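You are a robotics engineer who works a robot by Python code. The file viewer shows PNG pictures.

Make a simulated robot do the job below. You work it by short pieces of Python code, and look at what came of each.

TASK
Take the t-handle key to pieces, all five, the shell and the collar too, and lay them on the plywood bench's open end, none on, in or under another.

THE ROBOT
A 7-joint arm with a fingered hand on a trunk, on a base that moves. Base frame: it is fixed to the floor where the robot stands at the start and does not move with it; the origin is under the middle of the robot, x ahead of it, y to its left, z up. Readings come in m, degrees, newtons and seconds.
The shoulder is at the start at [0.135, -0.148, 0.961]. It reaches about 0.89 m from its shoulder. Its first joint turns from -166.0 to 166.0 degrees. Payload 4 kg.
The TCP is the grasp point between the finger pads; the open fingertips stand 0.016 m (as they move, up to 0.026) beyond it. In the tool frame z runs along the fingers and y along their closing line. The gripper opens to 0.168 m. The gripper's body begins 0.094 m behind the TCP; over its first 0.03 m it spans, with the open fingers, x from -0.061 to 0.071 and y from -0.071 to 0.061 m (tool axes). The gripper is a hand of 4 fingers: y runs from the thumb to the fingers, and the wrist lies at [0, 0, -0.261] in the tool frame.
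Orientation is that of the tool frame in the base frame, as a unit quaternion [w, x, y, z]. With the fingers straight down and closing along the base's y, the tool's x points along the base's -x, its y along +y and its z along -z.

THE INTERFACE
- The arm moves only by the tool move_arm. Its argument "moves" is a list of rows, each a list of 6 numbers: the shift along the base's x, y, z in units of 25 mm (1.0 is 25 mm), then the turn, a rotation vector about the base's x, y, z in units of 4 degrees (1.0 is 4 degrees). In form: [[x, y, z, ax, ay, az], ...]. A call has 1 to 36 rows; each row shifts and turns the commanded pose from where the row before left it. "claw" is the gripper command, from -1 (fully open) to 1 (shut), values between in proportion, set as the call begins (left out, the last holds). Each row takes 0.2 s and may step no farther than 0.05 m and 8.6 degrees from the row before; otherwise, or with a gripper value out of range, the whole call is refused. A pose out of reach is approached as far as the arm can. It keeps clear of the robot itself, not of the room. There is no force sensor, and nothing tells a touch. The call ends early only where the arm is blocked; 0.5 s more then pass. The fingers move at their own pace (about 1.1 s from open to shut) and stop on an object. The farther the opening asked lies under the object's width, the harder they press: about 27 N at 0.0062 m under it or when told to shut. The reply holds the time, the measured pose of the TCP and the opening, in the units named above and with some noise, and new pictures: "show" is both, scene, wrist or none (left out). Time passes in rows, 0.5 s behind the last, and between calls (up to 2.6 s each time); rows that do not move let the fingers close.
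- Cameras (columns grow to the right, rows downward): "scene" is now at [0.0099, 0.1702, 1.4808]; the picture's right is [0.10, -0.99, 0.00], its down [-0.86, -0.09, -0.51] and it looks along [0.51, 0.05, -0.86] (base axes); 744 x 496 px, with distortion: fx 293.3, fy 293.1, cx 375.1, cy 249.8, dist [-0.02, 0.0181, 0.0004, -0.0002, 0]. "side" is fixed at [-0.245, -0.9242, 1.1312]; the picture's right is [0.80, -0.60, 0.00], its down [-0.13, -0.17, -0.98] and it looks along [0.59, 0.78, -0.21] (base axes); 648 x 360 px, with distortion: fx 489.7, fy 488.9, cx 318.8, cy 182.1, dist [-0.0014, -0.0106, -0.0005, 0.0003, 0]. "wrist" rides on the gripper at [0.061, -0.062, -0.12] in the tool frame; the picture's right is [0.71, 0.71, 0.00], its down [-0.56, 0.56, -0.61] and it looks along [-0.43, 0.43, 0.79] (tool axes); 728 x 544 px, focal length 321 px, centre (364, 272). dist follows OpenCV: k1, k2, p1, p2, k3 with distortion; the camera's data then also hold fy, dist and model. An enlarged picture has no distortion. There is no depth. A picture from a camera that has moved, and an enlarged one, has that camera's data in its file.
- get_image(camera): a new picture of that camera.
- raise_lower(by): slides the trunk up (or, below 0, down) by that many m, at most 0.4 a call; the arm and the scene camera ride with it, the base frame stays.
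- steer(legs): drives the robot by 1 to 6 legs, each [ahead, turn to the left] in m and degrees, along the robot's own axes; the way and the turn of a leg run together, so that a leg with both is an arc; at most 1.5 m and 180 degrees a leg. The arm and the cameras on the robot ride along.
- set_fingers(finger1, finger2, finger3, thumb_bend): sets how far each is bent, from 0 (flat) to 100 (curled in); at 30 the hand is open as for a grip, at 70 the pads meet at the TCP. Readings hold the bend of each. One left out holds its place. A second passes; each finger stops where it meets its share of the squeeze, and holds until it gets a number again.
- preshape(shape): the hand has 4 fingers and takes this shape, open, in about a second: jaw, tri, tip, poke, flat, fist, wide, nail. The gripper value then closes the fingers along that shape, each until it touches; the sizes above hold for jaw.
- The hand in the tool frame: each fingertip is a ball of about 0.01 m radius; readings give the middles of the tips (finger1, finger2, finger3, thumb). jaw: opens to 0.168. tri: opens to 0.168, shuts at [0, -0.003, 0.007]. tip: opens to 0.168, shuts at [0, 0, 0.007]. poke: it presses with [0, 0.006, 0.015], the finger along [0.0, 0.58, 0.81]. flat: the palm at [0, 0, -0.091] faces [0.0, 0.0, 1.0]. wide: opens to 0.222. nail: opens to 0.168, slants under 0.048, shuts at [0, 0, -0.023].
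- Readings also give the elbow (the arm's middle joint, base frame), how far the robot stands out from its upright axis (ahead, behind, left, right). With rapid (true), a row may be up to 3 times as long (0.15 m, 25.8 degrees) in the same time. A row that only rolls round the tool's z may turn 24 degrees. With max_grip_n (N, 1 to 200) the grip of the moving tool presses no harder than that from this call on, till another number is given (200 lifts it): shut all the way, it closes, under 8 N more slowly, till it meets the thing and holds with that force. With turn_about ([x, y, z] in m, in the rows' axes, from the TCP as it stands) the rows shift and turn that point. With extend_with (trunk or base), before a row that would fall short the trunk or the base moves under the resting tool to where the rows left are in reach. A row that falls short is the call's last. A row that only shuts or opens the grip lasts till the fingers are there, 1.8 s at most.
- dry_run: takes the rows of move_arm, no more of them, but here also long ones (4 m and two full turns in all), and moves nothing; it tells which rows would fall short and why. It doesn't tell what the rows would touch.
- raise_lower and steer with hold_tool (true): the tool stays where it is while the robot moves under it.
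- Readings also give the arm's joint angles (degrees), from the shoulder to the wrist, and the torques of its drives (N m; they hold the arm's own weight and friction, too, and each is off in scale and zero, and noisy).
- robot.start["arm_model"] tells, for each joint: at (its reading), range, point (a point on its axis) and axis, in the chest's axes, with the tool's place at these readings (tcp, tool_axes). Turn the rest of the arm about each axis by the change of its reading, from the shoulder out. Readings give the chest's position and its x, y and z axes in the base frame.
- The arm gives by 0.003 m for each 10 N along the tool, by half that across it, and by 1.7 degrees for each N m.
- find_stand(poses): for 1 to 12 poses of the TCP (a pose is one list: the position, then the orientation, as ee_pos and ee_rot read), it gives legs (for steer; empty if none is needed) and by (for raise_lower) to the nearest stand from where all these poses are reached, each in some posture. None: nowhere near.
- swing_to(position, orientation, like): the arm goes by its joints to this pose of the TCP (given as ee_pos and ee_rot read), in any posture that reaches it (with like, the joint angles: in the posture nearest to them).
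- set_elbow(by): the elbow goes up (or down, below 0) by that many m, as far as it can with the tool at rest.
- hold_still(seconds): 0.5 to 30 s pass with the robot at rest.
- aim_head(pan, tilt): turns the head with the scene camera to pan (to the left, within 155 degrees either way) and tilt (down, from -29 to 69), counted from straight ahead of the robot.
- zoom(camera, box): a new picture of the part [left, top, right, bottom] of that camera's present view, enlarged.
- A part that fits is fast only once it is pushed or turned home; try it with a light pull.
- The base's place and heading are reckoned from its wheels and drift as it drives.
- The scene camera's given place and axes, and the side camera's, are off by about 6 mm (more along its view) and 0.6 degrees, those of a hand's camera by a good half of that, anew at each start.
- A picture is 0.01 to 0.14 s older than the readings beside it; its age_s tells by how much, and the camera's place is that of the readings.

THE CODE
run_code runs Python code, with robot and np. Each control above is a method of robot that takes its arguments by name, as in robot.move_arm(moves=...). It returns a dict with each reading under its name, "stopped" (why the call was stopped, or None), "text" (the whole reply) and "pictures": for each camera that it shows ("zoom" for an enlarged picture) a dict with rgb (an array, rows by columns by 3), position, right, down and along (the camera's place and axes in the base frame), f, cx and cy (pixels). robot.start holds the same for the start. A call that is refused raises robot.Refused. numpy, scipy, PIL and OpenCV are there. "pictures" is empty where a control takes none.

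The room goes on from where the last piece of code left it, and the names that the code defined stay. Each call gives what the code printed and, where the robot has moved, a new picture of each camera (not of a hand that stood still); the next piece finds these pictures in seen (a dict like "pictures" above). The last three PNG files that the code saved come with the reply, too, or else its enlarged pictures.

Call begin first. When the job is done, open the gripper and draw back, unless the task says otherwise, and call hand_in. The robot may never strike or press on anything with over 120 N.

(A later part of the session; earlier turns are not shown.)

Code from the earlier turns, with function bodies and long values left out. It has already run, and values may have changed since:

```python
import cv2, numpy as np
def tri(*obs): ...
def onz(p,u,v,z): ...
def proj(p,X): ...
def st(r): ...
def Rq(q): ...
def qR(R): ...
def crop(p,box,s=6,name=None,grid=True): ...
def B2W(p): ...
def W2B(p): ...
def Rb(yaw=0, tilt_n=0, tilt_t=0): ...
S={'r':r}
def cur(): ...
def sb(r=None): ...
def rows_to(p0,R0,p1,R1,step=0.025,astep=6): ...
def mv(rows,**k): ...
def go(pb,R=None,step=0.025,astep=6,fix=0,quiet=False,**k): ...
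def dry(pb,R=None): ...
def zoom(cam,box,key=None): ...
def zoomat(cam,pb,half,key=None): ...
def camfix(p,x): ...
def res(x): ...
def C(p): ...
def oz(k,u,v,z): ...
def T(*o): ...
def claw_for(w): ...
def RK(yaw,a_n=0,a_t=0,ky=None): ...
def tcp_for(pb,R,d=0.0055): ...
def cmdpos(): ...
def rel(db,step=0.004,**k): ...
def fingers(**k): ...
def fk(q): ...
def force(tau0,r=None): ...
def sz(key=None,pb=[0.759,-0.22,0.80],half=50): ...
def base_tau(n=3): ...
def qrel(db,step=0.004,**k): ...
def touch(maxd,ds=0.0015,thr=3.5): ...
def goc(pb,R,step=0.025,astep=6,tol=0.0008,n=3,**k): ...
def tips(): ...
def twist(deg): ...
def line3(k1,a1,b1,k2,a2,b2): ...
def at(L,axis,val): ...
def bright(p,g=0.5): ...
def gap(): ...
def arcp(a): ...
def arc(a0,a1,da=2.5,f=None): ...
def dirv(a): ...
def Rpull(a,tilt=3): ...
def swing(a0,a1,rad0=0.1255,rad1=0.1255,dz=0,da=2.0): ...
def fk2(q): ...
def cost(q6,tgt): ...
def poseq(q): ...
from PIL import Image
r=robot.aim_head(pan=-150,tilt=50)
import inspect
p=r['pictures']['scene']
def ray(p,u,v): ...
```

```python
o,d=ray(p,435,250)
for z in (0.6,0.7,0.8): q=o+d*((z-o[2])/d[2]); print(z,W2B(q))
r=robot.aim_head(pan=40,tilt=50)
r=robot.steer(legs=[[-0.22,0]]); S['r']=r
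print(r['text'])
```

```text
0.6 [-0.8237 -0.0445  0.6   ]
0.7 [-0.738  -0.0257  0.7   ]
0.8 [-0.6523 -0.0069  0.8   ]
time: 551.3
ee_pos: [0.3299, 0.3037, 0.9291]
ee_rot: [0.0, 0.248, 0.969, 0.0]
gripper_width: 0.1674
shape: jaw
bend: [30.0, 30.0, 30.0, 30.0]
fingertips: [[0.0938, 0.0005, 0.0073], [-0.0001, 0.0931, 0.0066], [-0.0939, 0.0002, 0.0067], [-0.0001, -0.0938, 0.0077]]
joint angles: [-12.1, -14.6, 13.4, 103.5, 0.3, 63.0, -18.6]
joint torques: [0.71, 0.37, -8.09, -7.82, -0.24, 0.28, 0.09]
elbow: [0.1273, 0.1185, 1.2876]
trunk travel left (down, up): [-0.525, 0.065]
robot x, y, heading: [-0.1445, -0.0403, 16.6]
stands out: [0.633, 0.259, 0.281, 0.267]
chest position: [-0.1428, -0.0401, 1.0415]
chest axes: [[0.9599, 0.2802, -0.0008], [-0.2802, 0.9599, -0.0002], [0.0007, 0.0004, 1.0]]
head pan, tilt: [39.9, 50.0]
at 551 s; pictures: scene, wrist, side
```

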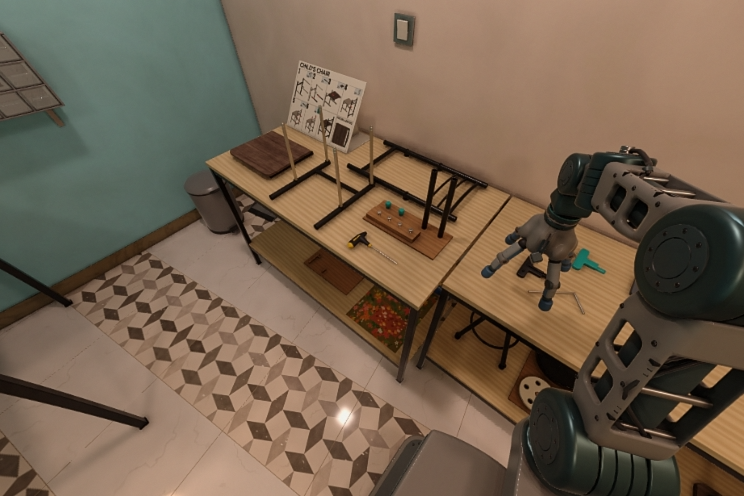

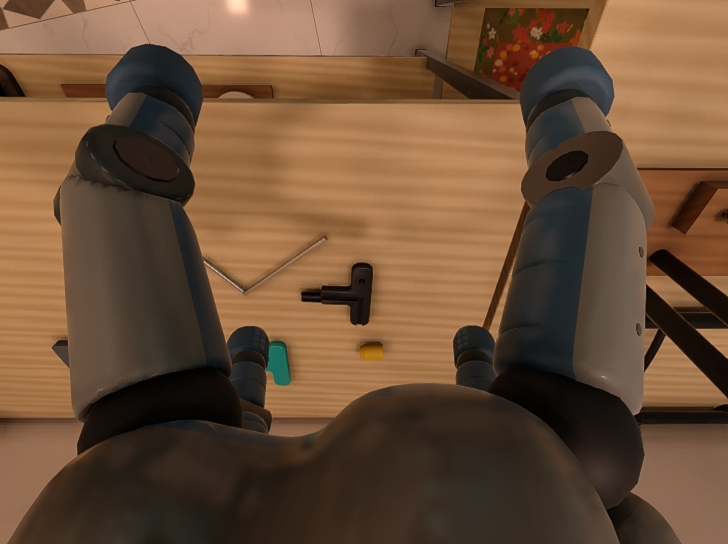

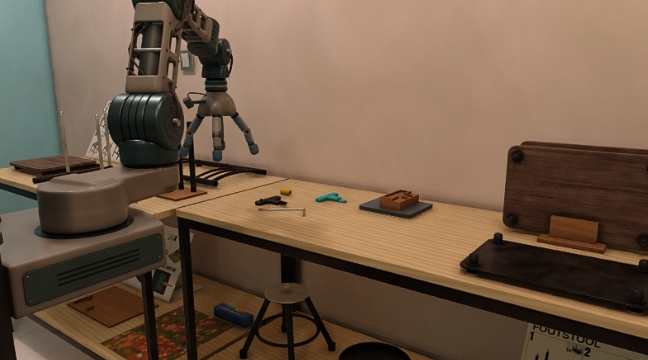

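```python
r=robot.raise_lower(by=0.06)
r=robot.steer(legs=[[-0.07,0]]); S['r']=r
print(r['text'])
r2=robot.zoom(camera='side',box=[70,205,250,305])
```

```text
time: 554.0
ee_pos: [0.2627, 0.2845, 0.9887]
ee_rot: [0.0, 0.247, 0.969, 0.0]
gripper_width: 0.1674
shape: jaw
bend: [30.0, 30.0, 30.0, 30.0]
fingertips: [[0.0938, 0.0005, 0.0073], [-0.0001, 0.0931, 0.0066], [-0.0939, 0.0002, 0.0067], [-0.0001, -0.0938, 0.0077]]
joint angles: [-12.1, -14.5, 13.5, 103.5, 0.2, 63.0, -18.6]
joint torques: [0.64, 0.08, -7.98, -7.73, -0.17, 0.14, 0.04]
elbow: [0.061, 0.0986, 1.3489]
trunk travel left (down, up): [-0.586, 0.004]
robot x, y, heading: [-0.2129, -0.0606, 16.4]
stands out: [0.633, 0.263, 0.281, 0.267]
chest position: [-0.2111, -0.0598, 1.1023]
chest axes: [[0.9598, 0.2808, -0.0003], [-0.2808, 0.9598, -0.0001], [0.0003, 0.0002, 1.0]]
head pan, tilt: [39.9, 50.0]
at 554 s; pictures: scene, wrist, side, 880_zoom.png
```

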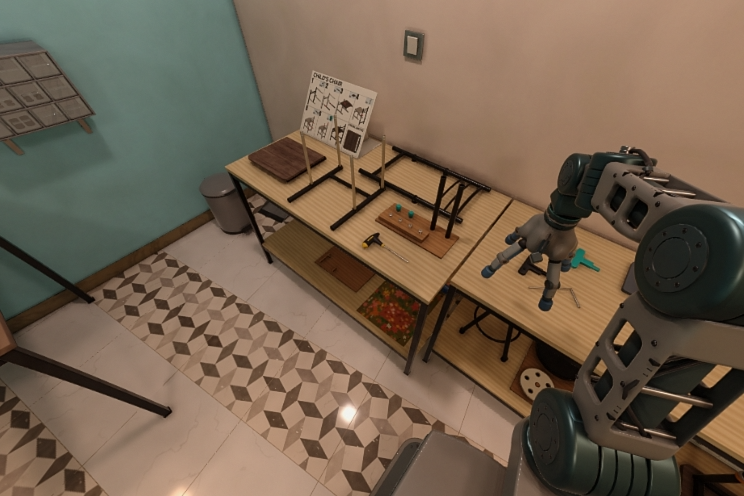

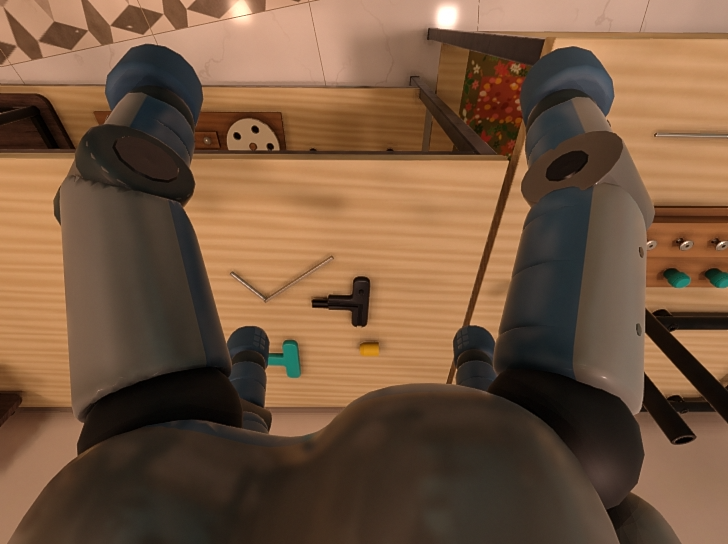

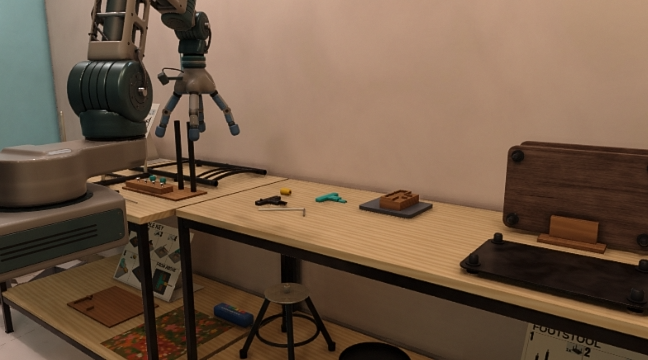

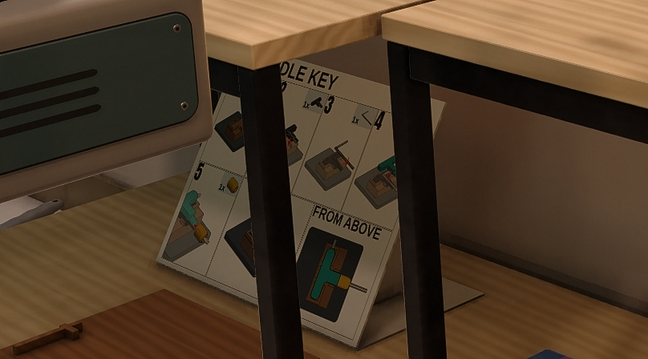

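```python
r2=robot.zoom(camera='side',box=[110,215,218,275])
a=r2['pictures']['zoom']['rgb']
im=Image.fromarray((255*(a/255.)**0.6).astype(np.uint8)).resize((1296,720),Image.LANCZOS); im.save('a.png')
r2=robot.zoom(camera='side',box=[100,245,208,305])
a=r2['pictures']['zoom']['rgb']
im=Image.fromarray((255*(a/255.)**0.6).astype(np.uint8)).resize((1296,720),Image.LANCZOS); im.save('b.png')
```

```text
at 554 s; pictures: a.png, b.png
```

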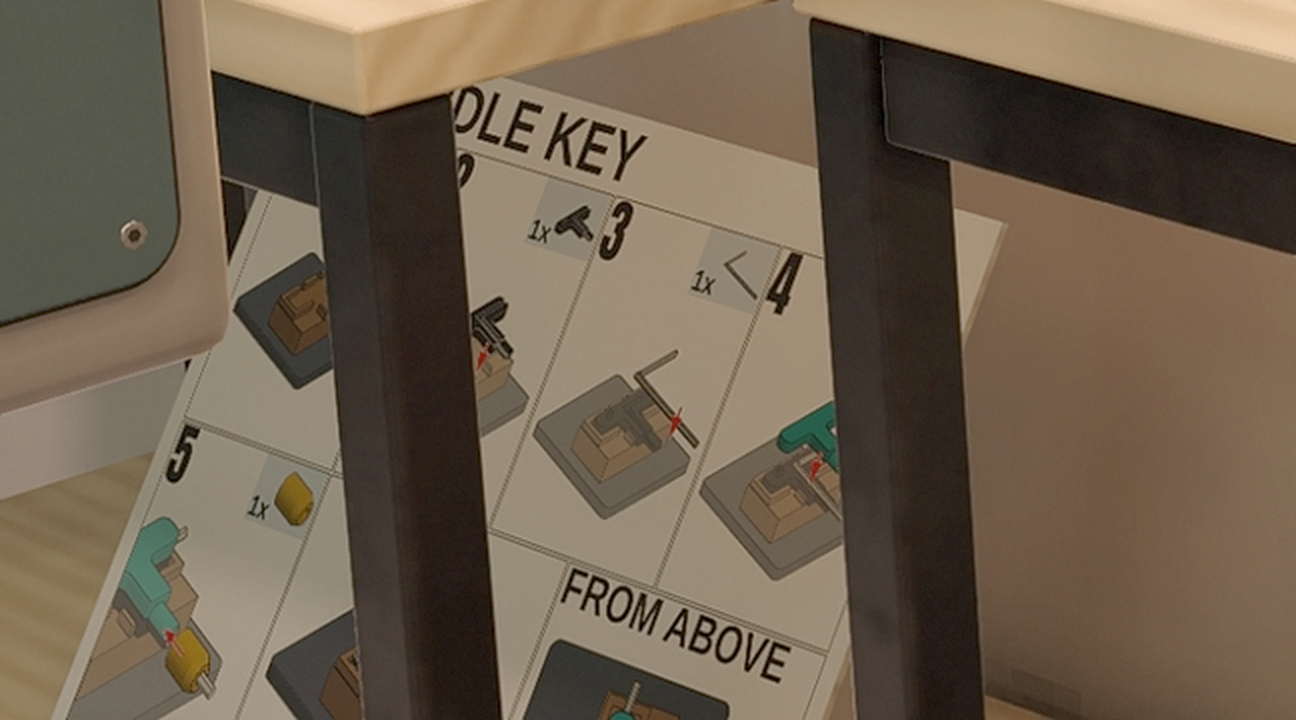

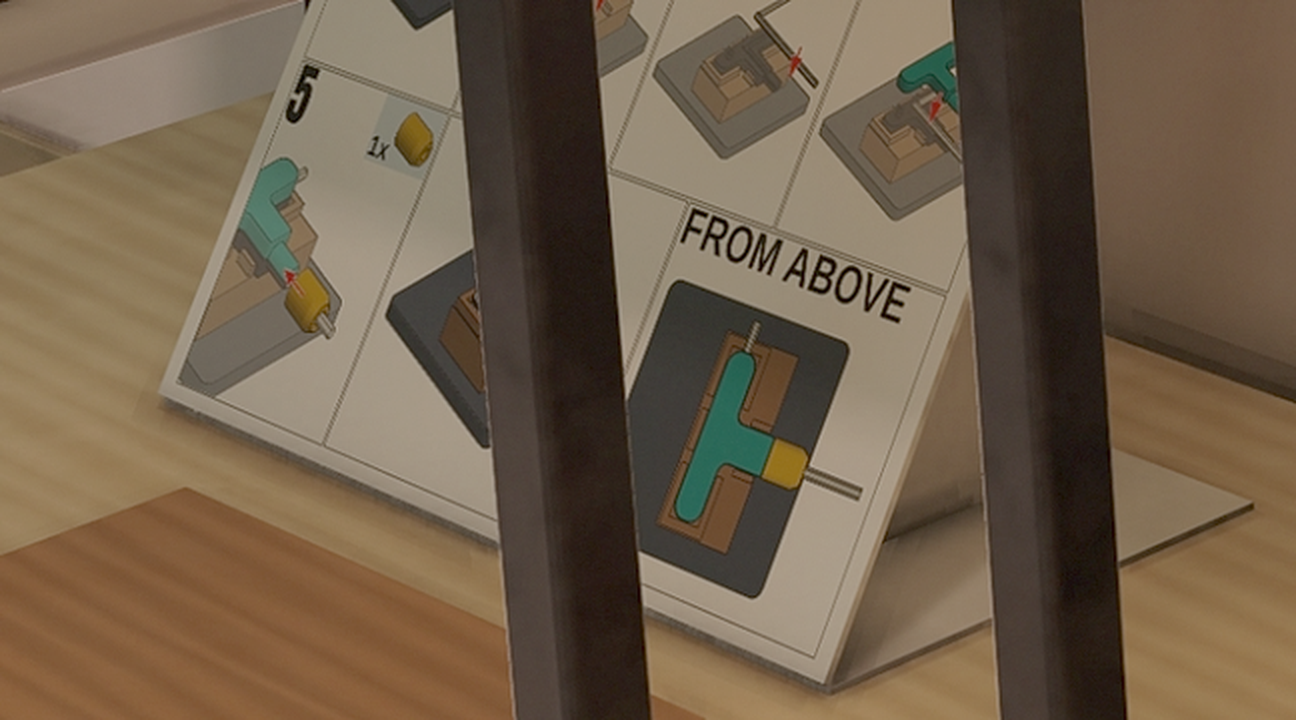

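```python
r=robot.aim_head(pan=-55,tilt=35); S['r']=r
p=r['pictures']['scene']
Image.fromarray(p['rgb']).resize((1488,992)).save('b.png')
r=robot.aim_head(pan=0,tilt=40); S['r']=r
p0=r['pictures']['scene']
```

```text
at 558 s; pictures: scene, wrist, side, b.png
```

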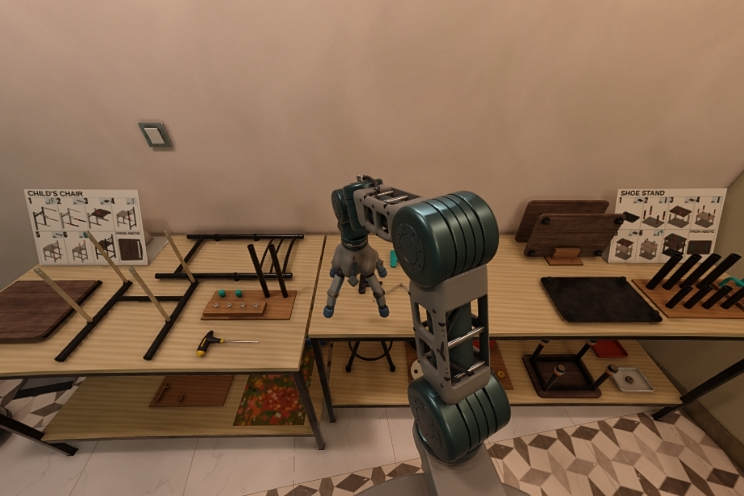

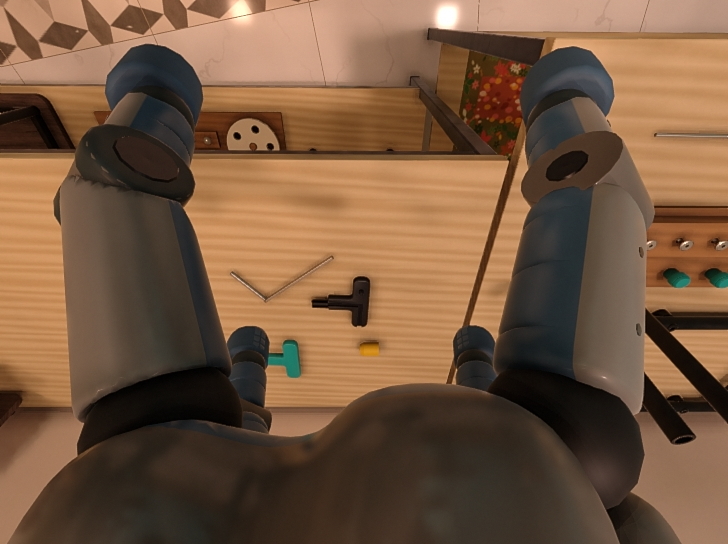

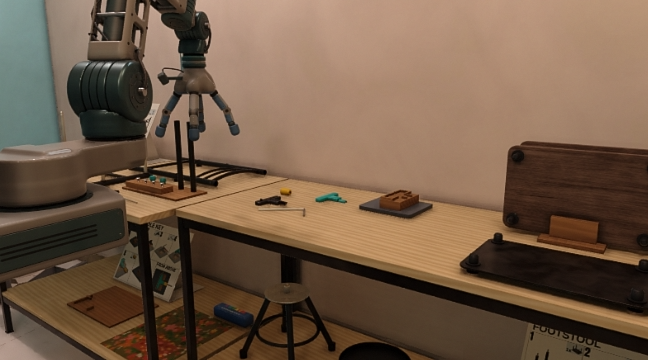

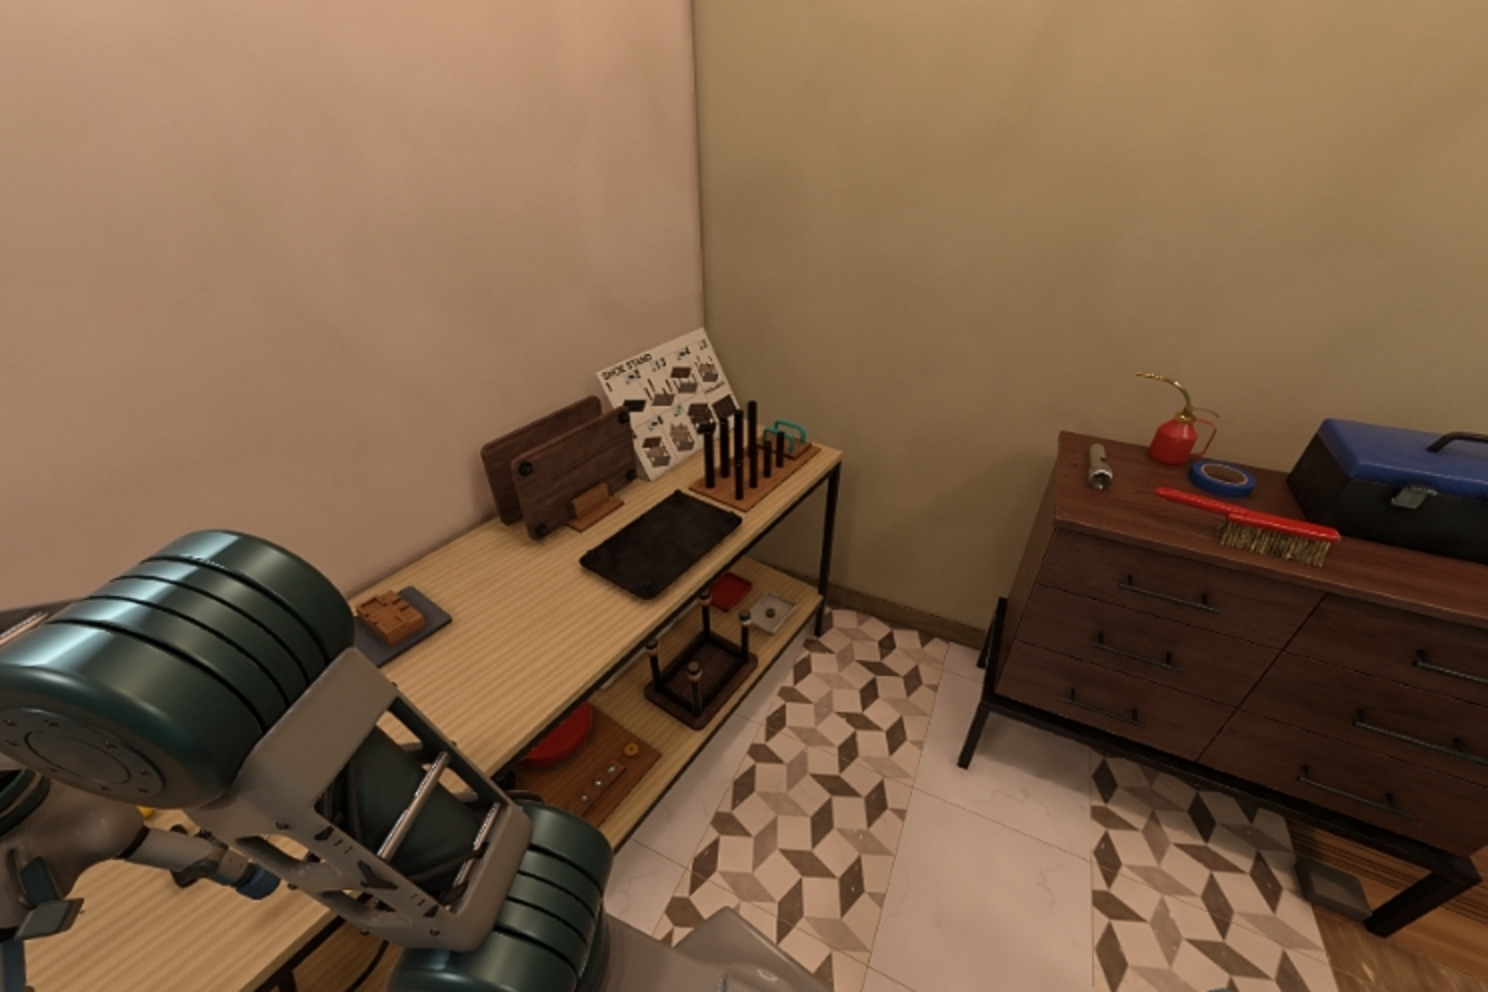

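```python
for (u,v) in [(421.5,226),(324,299),(290,281),(226,310),(207,293)]:
    o,d=ray(p,u,v); q=o+d*((0.7425-o[2])/d[2]); print(u,v,W2B(q))
print(r['text'])
```

```text
421.5 226 [ 0.3821 -1.2283  0.7425]
324 299 [ 0.4298 -0.4889  0.7425]
290 281 [ 0.6251 -0.4847  0.7425]
226 310 [ 0.6959 -0.2286  0.7425]
207 293 [ 0.8457 -0.238   0.7425]
time: 557.7
ee_pos: [0.2626, 0.2845, 0.9889]
ee_rot: [0.0, 0.247, 0.969, 0.0]
gripper_width: 0.1674
shape: jaw
bend: [30.0, 30.0, 30.0, 30.0]
fingertips: [[0.0938, 0.0005, 0.0073], [-0.0001, 0.0931, 0.0066], [-0.0939, 0.0002, 0.0067], [-0.0001, -0.0938, 0.0077]]
joint angles: [-12.1, -14.5, 13.5, 103.5, 0.2, 63.0, -18.6]
joint torques: [0.7, 0.13, -7.94, -7.56, -0.09, 0.09, 0.03]
elbow: [0.061, 0.0986, 1.3489]
trunk travel left (down, up): [-0.586, 0.004]
robot x, y, heading: [-0.2127, -0.0606, 16.4]
stands out: [0.633, 0.263, 0.281, 0.267]
chest position: [-0.2112, -0.0598, 1.1023]
chest axes: [[0.9598, 0.2808, 0.0], [-0.2808, 0.9598, -0.0001], [0.0, 0.0001, 1.0]]
head pan, tilt: [-0.2, 40.1]
at 558 s; pictures: none, as the robot has not moved
```

```python
r=robot.steer(legs=[[0.28,0]]); S['r']=r
r=robot.raise_lower(by=-0.06); S['r']=r
r=robot.aim_head(pan=-20,tilt=50); S['r']=r
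print(r['text']); sb()
print(S.keys())
import dis
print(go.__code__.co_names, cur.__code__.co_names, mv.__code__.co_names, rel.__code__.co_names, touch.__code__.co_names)
```

```text
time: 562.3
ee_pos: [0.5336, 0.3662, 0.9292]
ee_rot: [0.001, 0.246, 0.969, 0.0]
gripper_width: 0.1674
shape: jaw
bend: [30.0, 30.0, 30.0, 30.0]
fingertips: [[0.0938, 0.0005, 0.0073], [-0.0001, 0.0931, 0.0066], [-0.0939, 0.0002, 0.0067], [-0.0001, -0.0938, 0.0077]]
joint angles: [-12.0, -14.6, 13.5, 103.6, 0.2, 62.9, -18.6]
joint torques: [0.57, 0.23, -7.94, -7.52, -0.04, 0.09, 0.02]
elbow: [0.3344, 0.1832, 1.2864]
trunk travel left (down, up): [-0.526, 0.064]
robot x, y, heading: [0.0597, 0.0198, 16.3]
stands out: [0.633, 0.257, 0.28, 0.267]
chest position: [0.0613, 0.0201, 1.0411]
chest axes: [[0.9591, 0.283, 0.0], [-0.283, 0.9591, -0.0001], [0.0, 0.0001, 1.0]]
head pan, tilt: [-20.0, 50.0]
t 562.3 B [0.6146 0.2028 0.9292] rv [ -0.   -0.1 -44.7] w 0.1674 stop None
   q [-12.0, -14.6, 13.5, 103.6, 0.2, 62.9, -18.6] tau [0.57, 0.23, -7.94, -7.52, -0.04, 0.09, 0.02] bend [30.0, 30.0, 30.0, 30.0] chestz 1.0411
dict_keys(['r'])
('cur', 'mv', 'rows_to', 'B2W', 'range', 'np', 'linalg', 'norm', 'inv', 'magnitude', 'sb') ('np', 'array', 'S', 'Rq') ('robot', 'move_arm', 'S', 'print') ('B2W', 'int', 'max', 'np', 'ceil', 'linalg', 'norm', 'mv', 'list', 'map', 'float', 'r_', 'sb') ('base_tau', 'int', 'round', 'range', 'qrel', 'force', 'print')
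at 562 s; pictures: scene, wrist, side
```

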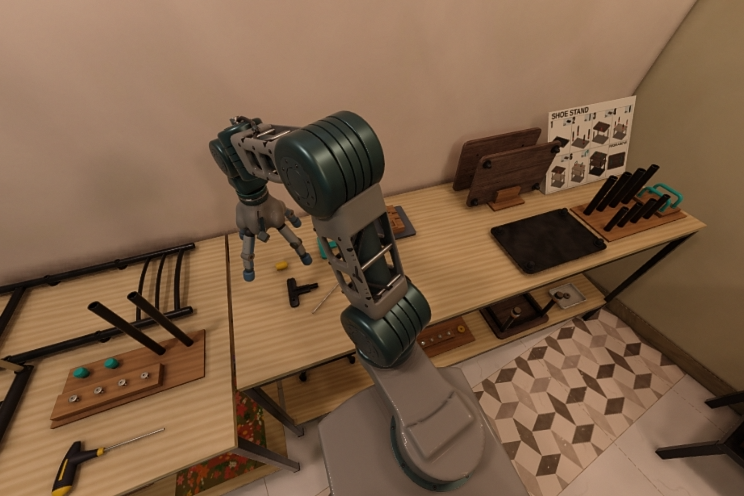

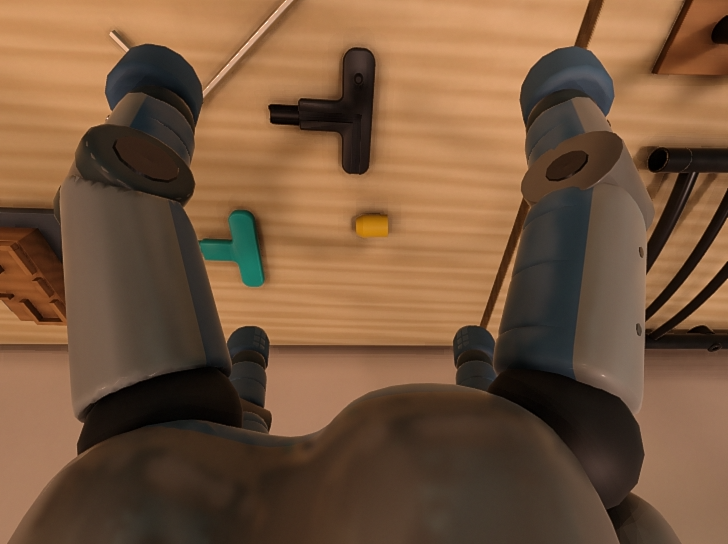

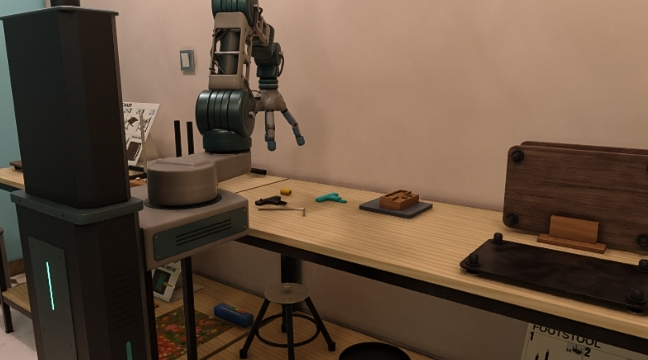

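```python
go(np.array([0.72,-0.16,0.90]),Rb(-45))
r=mv([[0]*6]*2,show='wrist'); 
p1=r['pictures']['wrist']
Image.fromarray(p1['rgb']).resize((1456,1088),Image.LANCZOS).save('a.png')
```

```text
t 566.0 B [ 0.7224 -0.1596  0.9014] rv [  0.    0.2 -45.1] w 0.1674 stop None
   q [17.6, -3.1, 33.7, 79.2, -0.1, 67.3, -59.1] tau [0.43, -0.14, -11.3, -7.28, 0.06, -0.03, 0.0] bend [30.0, 30.0, 30.0, 30.0] chestz 1.0411
at 567 s; pictures: scene, wrist, side, a.png
```

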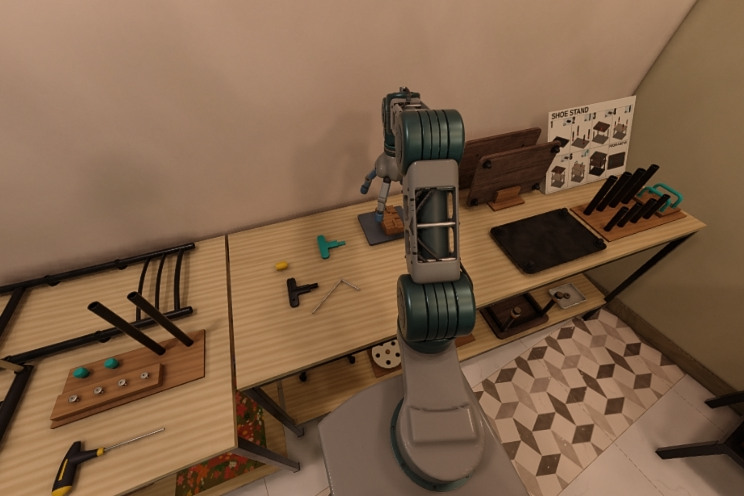

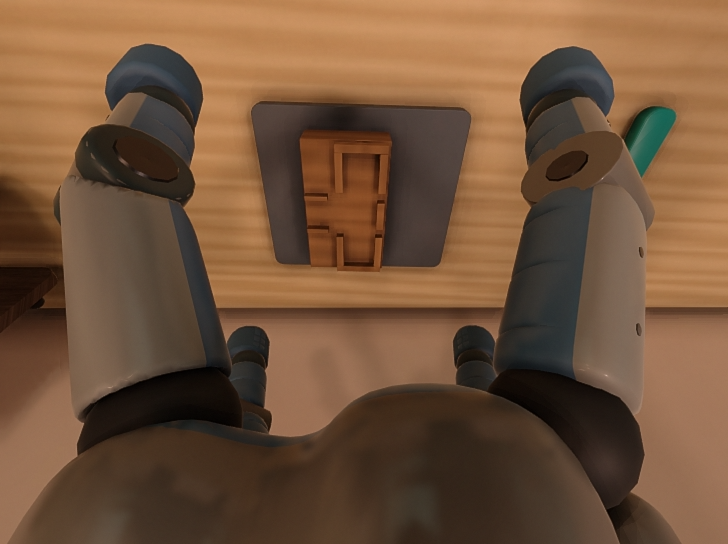

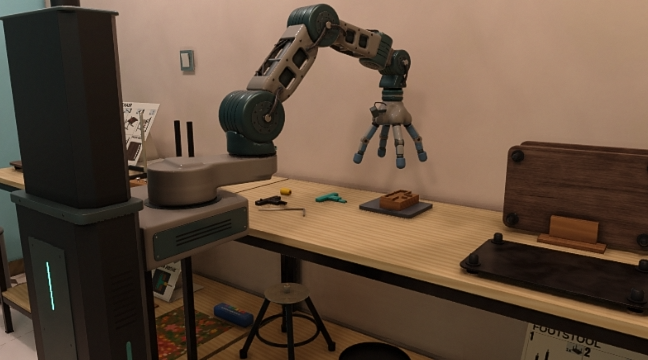

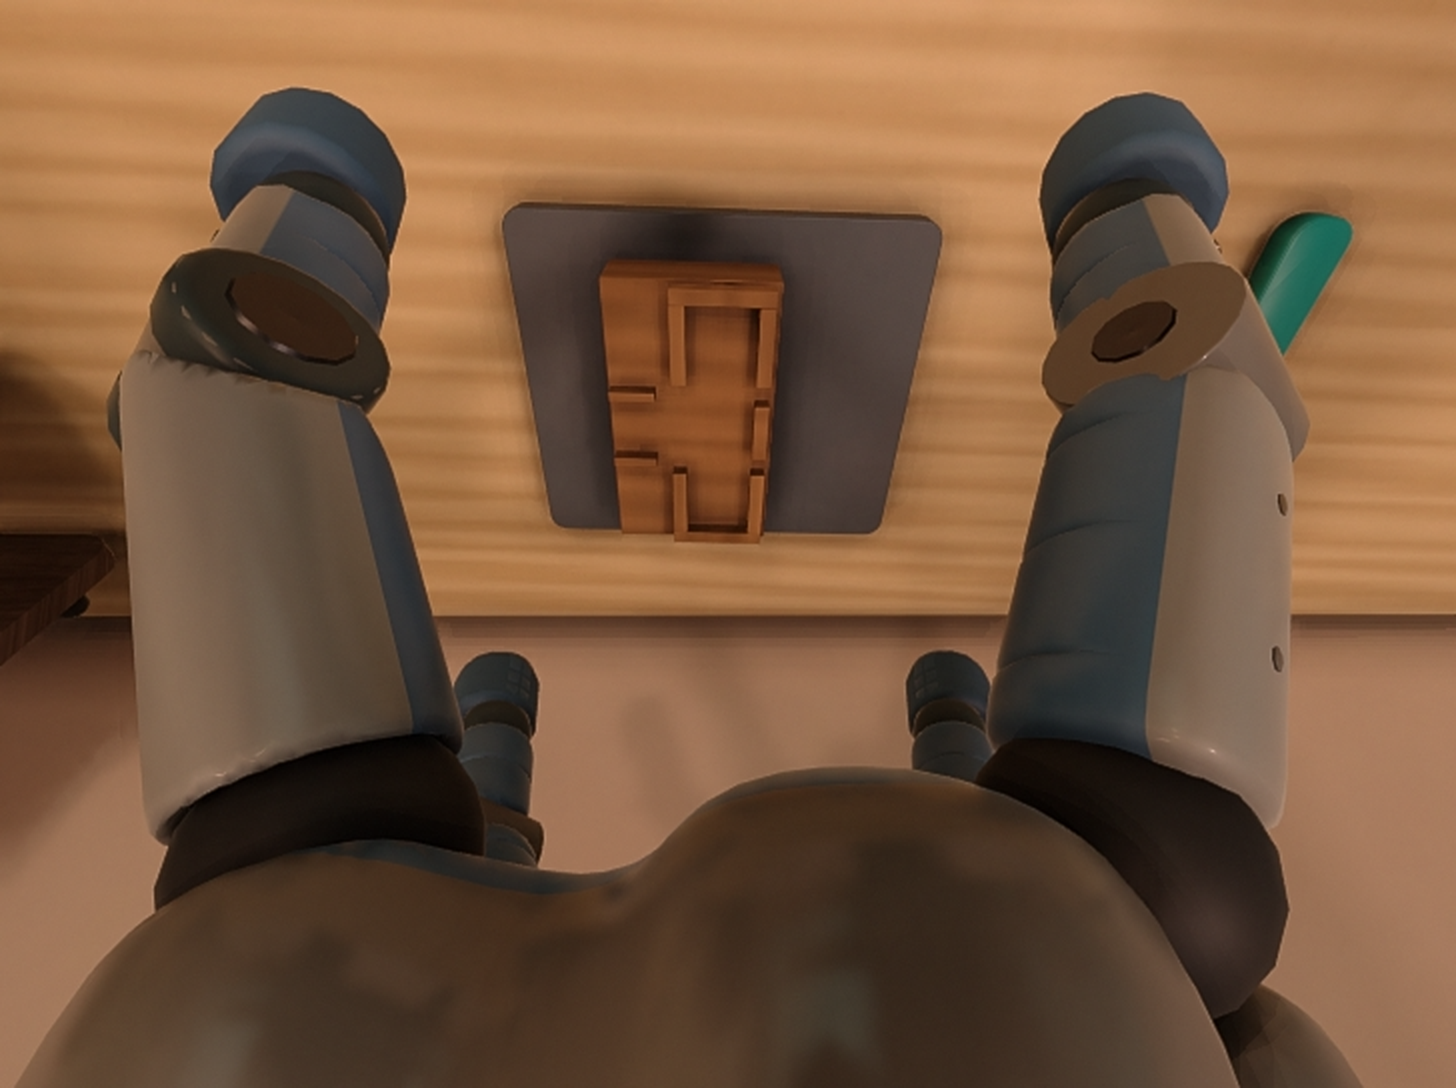

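```python
def pz(p,u,v,z):
    o,d=ray(p,u,v); return W2B(o+d*((z-o[2])/d[2]))
for (u,v,z) in [(600,277,0.779),(783,280,0.779),(621,533,0.779),(762,537,0.779),(500,210,0.7548),(946,222,0.7548),(553,528,0.7548),(878,533,0.7548)]:
    print(u,v,pz(p1,u/2,v/2,z))
go(np.array([0.76,-0.17,0.85]),Rb(0))
r=mv([[0]*6]*2,show='wrist'); p2=r['pictures']['wrist']
print(tips())
```

```text
600 277 [ 0.6994 -0.2062  0.779 ]
783 280 [ 0.7005 -0.1403  0.779 ]
621 533 [ 0.8144 -0.2105  0.779 ]
762 537 [ 0.8168 -0.1442  0.779 ]
500 210 [ 0.682  -0.2452  0.7548]
946 222 [ 0.6863 -0.078   0.7548]
553 528 [ 0.8293 -0.2501  0.7548]
878 533 [ 0.8326 -0.0828  0.7548]
t 568.7 B [ 0.7592 -0.1702  0.8496] rv [-0.2 -0.1  0.2] w 0.1674 stop None
   q [22.1, -9.1, 47.2, 66.7, 0.4, 66.1, -103.3] tau [0.18, 0.12, -12.66, -7.6, -0.01, -0.07, 0.07] bend [30.0, 30.0, 30.0, 30.0] chestz 1.0411
[[ 0.6656 -0.1696  0.8422]
 [ 0.7595 -0.0769  0.8424]
 [ 0.8533 -0.1698  0.8426]
 [ 0.7595 -0.2639  0.8421]]
at 569 s; pictures: scene, wrist, side
```

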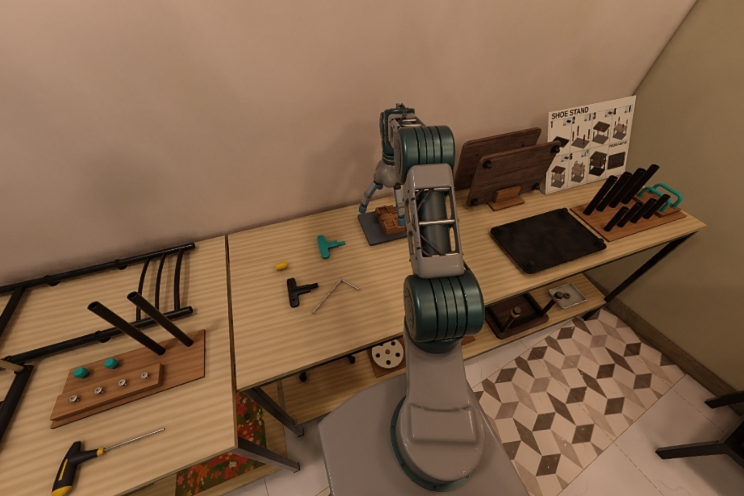

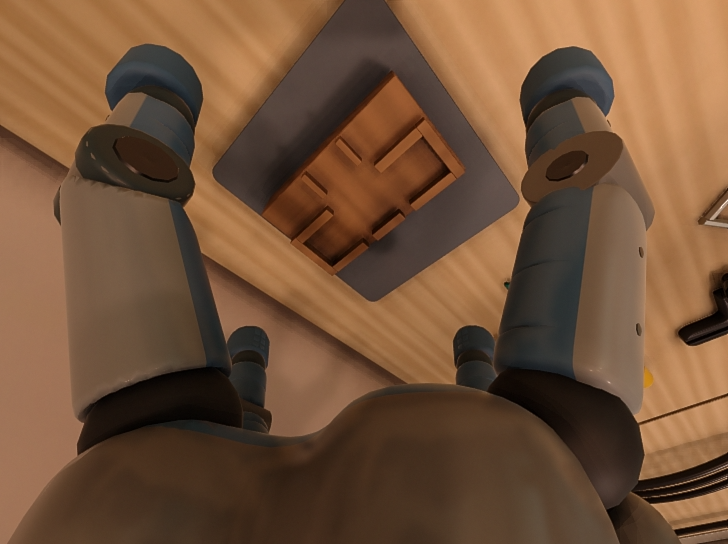

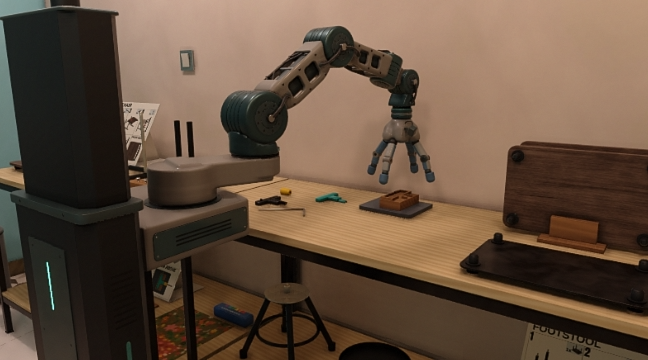

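```python
for (u,v,z) in [(391,71,0.779),(466,171,0.779),(262,214,0.779)]:
    print(u,v,pz(p2,u,v,z))
goc(np.array([0.758,-0.175,0.81]),Rb(-2))
goc(np.array([0.758,-0.175,0.7845]),Rb(-2),step=0.006)
t0=base_tau()
r=mv([[0]*6]*6,claw=1,max_grip_n=12,show='wrist')
sb(); print(tips()); print(force(t0))
```

```text
391 71 [ 0.7026 -0.2082  0.779 ]
466 171 [ 0.705  -0.1381  0.779 ]
262 214 [ 0.8165 -0.2086  0.779 ]
t 571.3 B [ 0.7583 -0.1735  0.8097] rv [-0.2  0.1 -2.3] w 0.1674 stop None
   q [22.2, -8.7, 51.1, 68.1, 0.4, 60.9, -101.2] tau [0.56, 0.49, -12.81, -7.83, 0.07, 0.07, 0.08] bend [30.0, 30.0, 30.0, 30.0] chestz 1.0411
t 573.4 B [ 0.7578 -0.1752  0.7849] rv [ 0.2  0.1 -1.9] w 0.1674 stop None
   q [22.5, -8.5, 53.8, 68.4, -0.5, 58.0, -101.4] tau [0.6, 0.35, -12.81, -7.65, -0.16, 0.1, 0.04] bend [30.0, 30.0, 30.0, 30.0] chestz 1.0411
t 579.2 B [ 0.7579 -0.1752  0.7847] rv [ 0.2 -0.  -1.9] w 0.0754 stop None
   q [22.5, -8.5, 53.8, 68.5, -0.5, 57.8, -101.4] tau [0.67, 0.17, -13.36, -7.59, -0.18, 0.15, 0.04] bend [45.0, 53.0, 43.0, 57.0] chestz 1.0411
[[ 0.695  -0.1724  0.7782]
 [ 0.7595 -0.1306  0.7777]
 [ 0.8247 -0.1772  0.7782]
 [ 0.7573 -0.2107  0.7784]]
[-0.5388  0.2917  1.3279]
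at 579 s; pictures: scene, wrist, side
```

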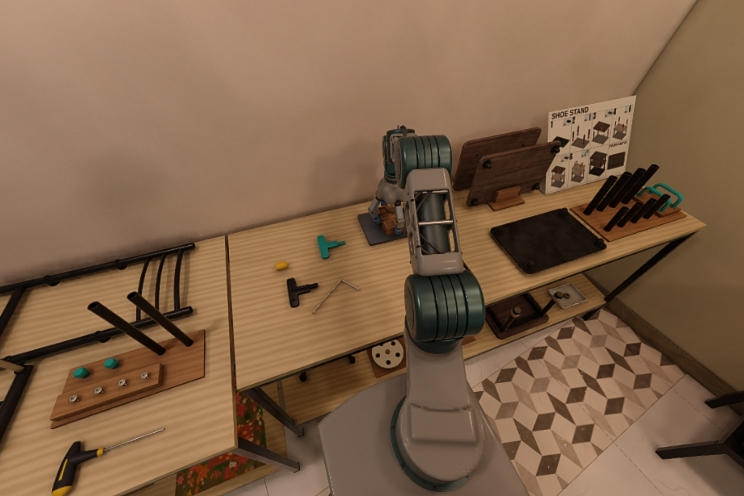

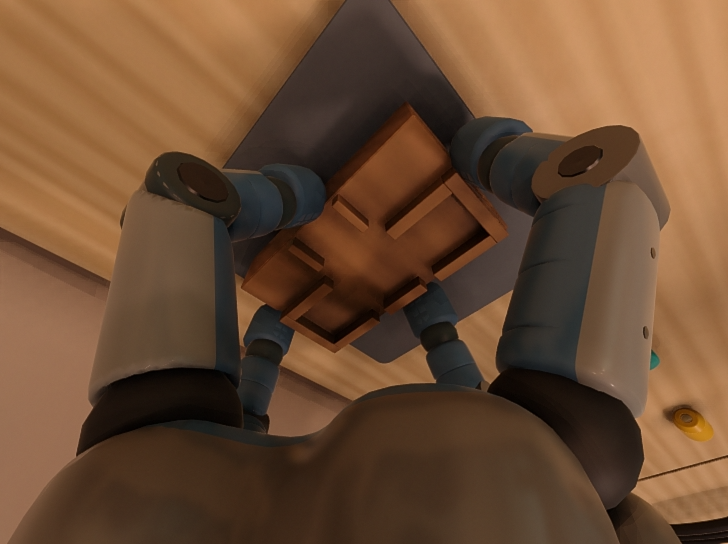

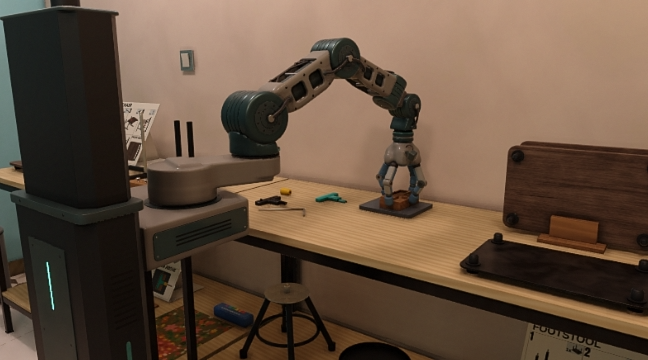

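```python
r=mv([[0]*6]*4,claw=-0.85)
print(tips())
goc(np.array([0.7595,-0.1735,0.7755]),Rb(-2),step=0.004)
t0=base_tau()
r=mv([[0]*6]*6,claw=1,max_grip_n=15,show='wrist')
sb(); print(tips()); print(force(t0))
```

```text
[[ 0.6706 -0.1721  0.7785]
 [ 0.7609 -0.0885  0.7787]
 [ 0.8443 -0.1782  0.7778]
 [ 0.7548 -0.2629  0.7789]]
t 582.7 B [ 0.7596 -0.1733  0.775 ] rv [-0.3 -0.2 -1.9] w 0.1553 stop None
   q [22.2, -8.9, 54.5, 69.2, 0.5, 56.0, -101.6] tau [1.08, -0.14, -13.19, -6.95, -0.01, -0.11, 0.05] bend [33.0, 33.0, 33.0, 33.0] chestz 1.0411
t 588.2 B [ 0.7594 -0.1734  0.7749] rv [-0.1 -0.2 -1.9] w 0.0782 stop None
   q [22.3, -8.9, 54.5, 69.2, 0.3, 56.0, -101.5] tau [0.55, 0.11, -13.62, -7.69, -0.17, -0.08, 0.06] bend [44.0, 55.0, 43.0, 56.0] chestz 1.0411
[[ 0.6961 -0.1708  0.7673]
 [ 0.7608 -0.1313  0.7676]
 [ 0.8254 -0.1757  0.7683]
 [ 0.7582 -0.2111  0.7689]]
[0.5655 0.0963 1.0784]
at 588 s; pictures: scene, wrist, side
```

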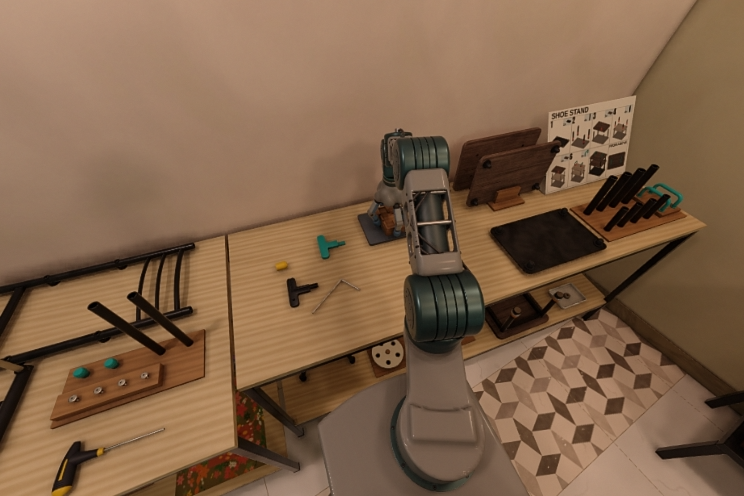

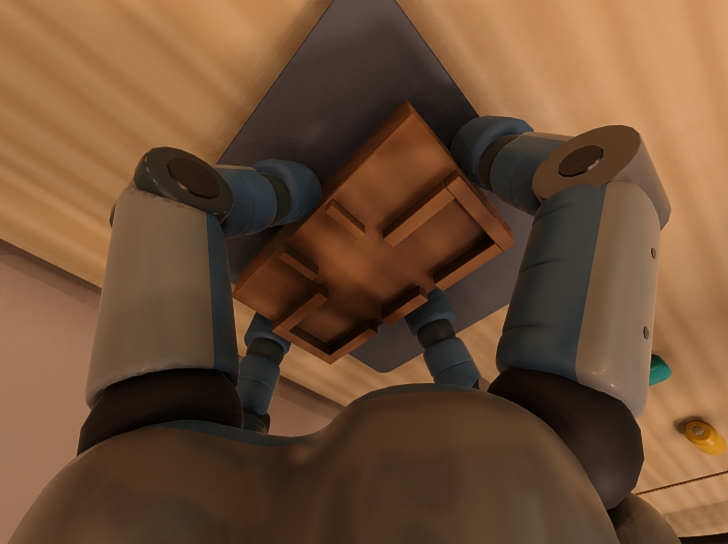

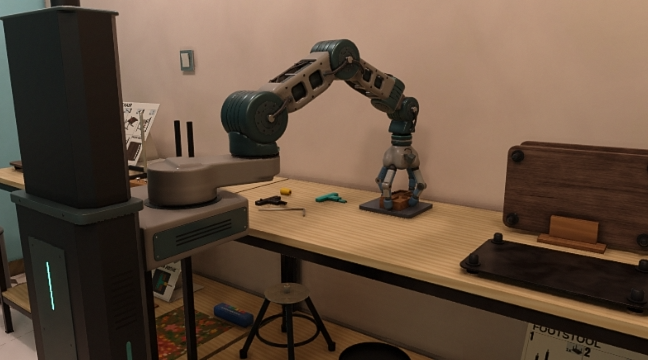

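```python
r=mv([[0]*6]*3,claw=1,max_grip_n=27)
t0=base_tau()
zoomat('side',np.array([0.76,-0.165,0.765]),54,'c0')
for i in range(7):
    qrel(np.array([0,0,0.001]))
    F=force(t0); print(i,np.round(W2B(np.array(S['r']['ee_pos'])),4),np.round(F,1),S['r']['gripper_width'])
    if np.linalg.norm(F)>28: break
r=mv([[0]*6],show='wrist'); sb(); print(force(t0))
zoomat('side',np.array([0.76,-0.165,0.765]),54,'c1')
```

```text
0 [ 0.7593 -0.1735  0.7748] [0.4 1.  0.3] 0.0779
1 [ 0.7593 -0.1735  0.7748] [0.4 1.3 2. ] 0.0779
2 [ 0.7593 -0.1735  0.7749] [0.  1.5 4.1] 0.0779
3 [ 0.7593 -0.1735  0.7749] [-0.4  2.1  6.2] 0.0779
4 [ 0.7593 -0.1735  0.775 ] [-0.9  1.9  7.9] 0.0779
5 [ 0.7593 -0.1735  0.7751] [-1.3  2.   9.5] 0.0779
6 [ 0.7594 -0.1734  0.7751] [-2.   2.5 11.7] 0.0779
t 592.8 B [ 0.7593 -0.1734  0.7751] rv [-0.1 -0.1 -1.9] w 0.0779 stop None
   q [22.3, -8.9, 54.2, 69.5, 0.2, 56.1, -101.3] tau [-0.26, -0.51, -18.18, -11.29, -0.58, 0.47, 0.28] bend [45.0, 55.0, 43.0, 56.0] chestz 1.0416
[-1.7008  1.9754 10.7981]
at 593 s; pictures: scene, wrist, side, 921_zoom.png, 931_zoom.png
```

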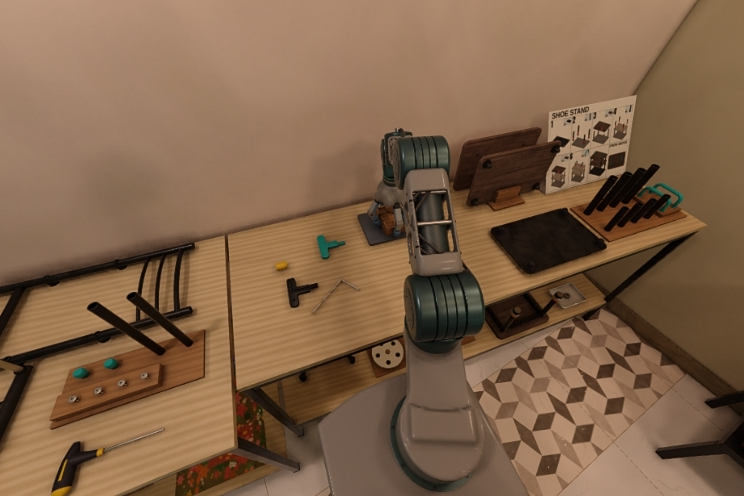

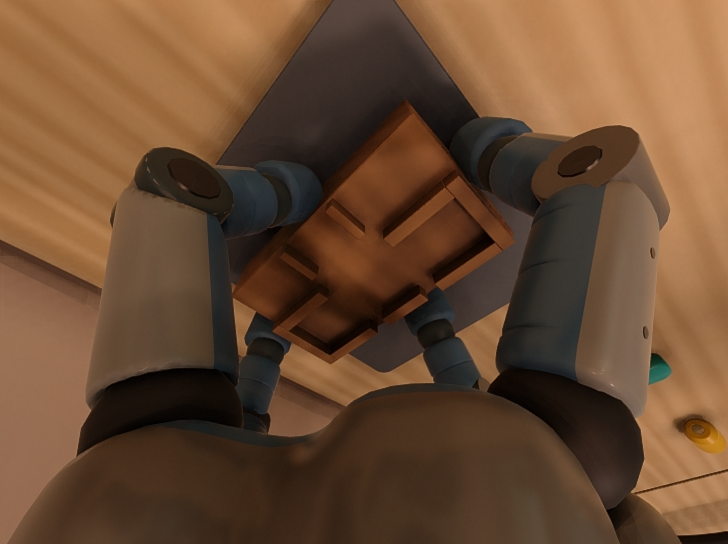

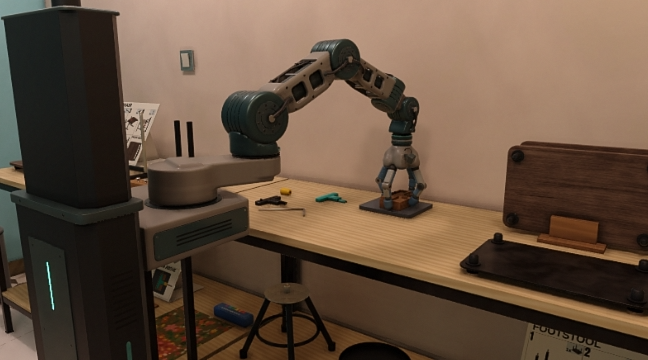

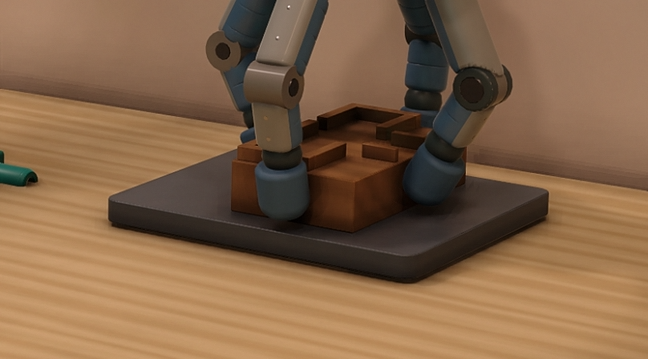

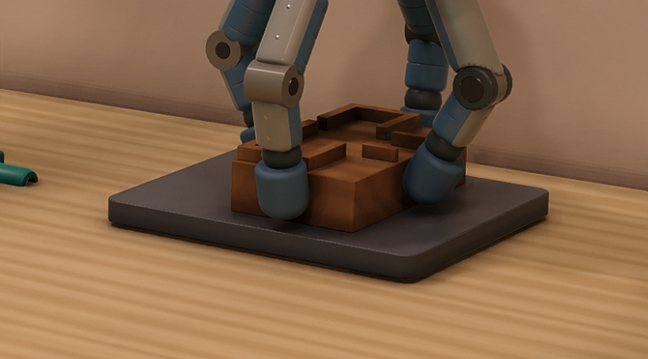

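```python
nup=7
for i in range(9):
    qrel(np.array([0,0,0.001])); nup+=1
    F=force(t0); pb=W2B(np.array(S['r']['ee_pos'])); print(nup,np.round(pb,4),np.round(F,1),S['r']['gripper_width'])
    if np.linalg.norm(F)>25 or pb[2]>0.779: break
r=mv([[0]*6],show='wrist'); sb(); print(force(t0))
zoomat('side',np.array([0.76,-0.165,0.765]),54,'c1')
```

```text
8 [ 0.7593 -0.1734  0.7752] [-2.2  2.3 13.1] 0.0779
9 [ 0.7593 -0.1734  0.7752] [-2.1  2.2 12.7] 0.0779
10 [ 0.7595 -0.1725  0.7767] [-0.3  0.8 17.8] 0.0772
11 [ 0.7595 -0.1718  0.7768] [ 0.2  0.4 18.4] 0.0772
12 [ 0.7607 -0.1713  0.7775] [-0.5  0.5 20.2] 0.0772
13 [ 0.7603 -0.1733  0.7787] [-0.6  0.3 19.7] 0.0772
14 [ 0.761  -0.1732  0.7791] [-0.7  0.2 19.6] 0.0776
t 596.2 B [ 0.7609 -0.1731  0.779 ] rv [-0.6  0.1 -1.9] w 0.0778 stop None
   q [22.0, -9.0, 54.0, 68.7, 0.9, 57.1, -101.5] tau [0.81, 0.17, -22.57, -14.85, -0.16, 0.04, 0.01] bend [45.0, 55.0, 43.0, 56.0] chestz 1.0419
[-0.3533 -0.0054 19.3255]
at 596 s; pictures: scene, wrist, side, 942_zoom.png
```

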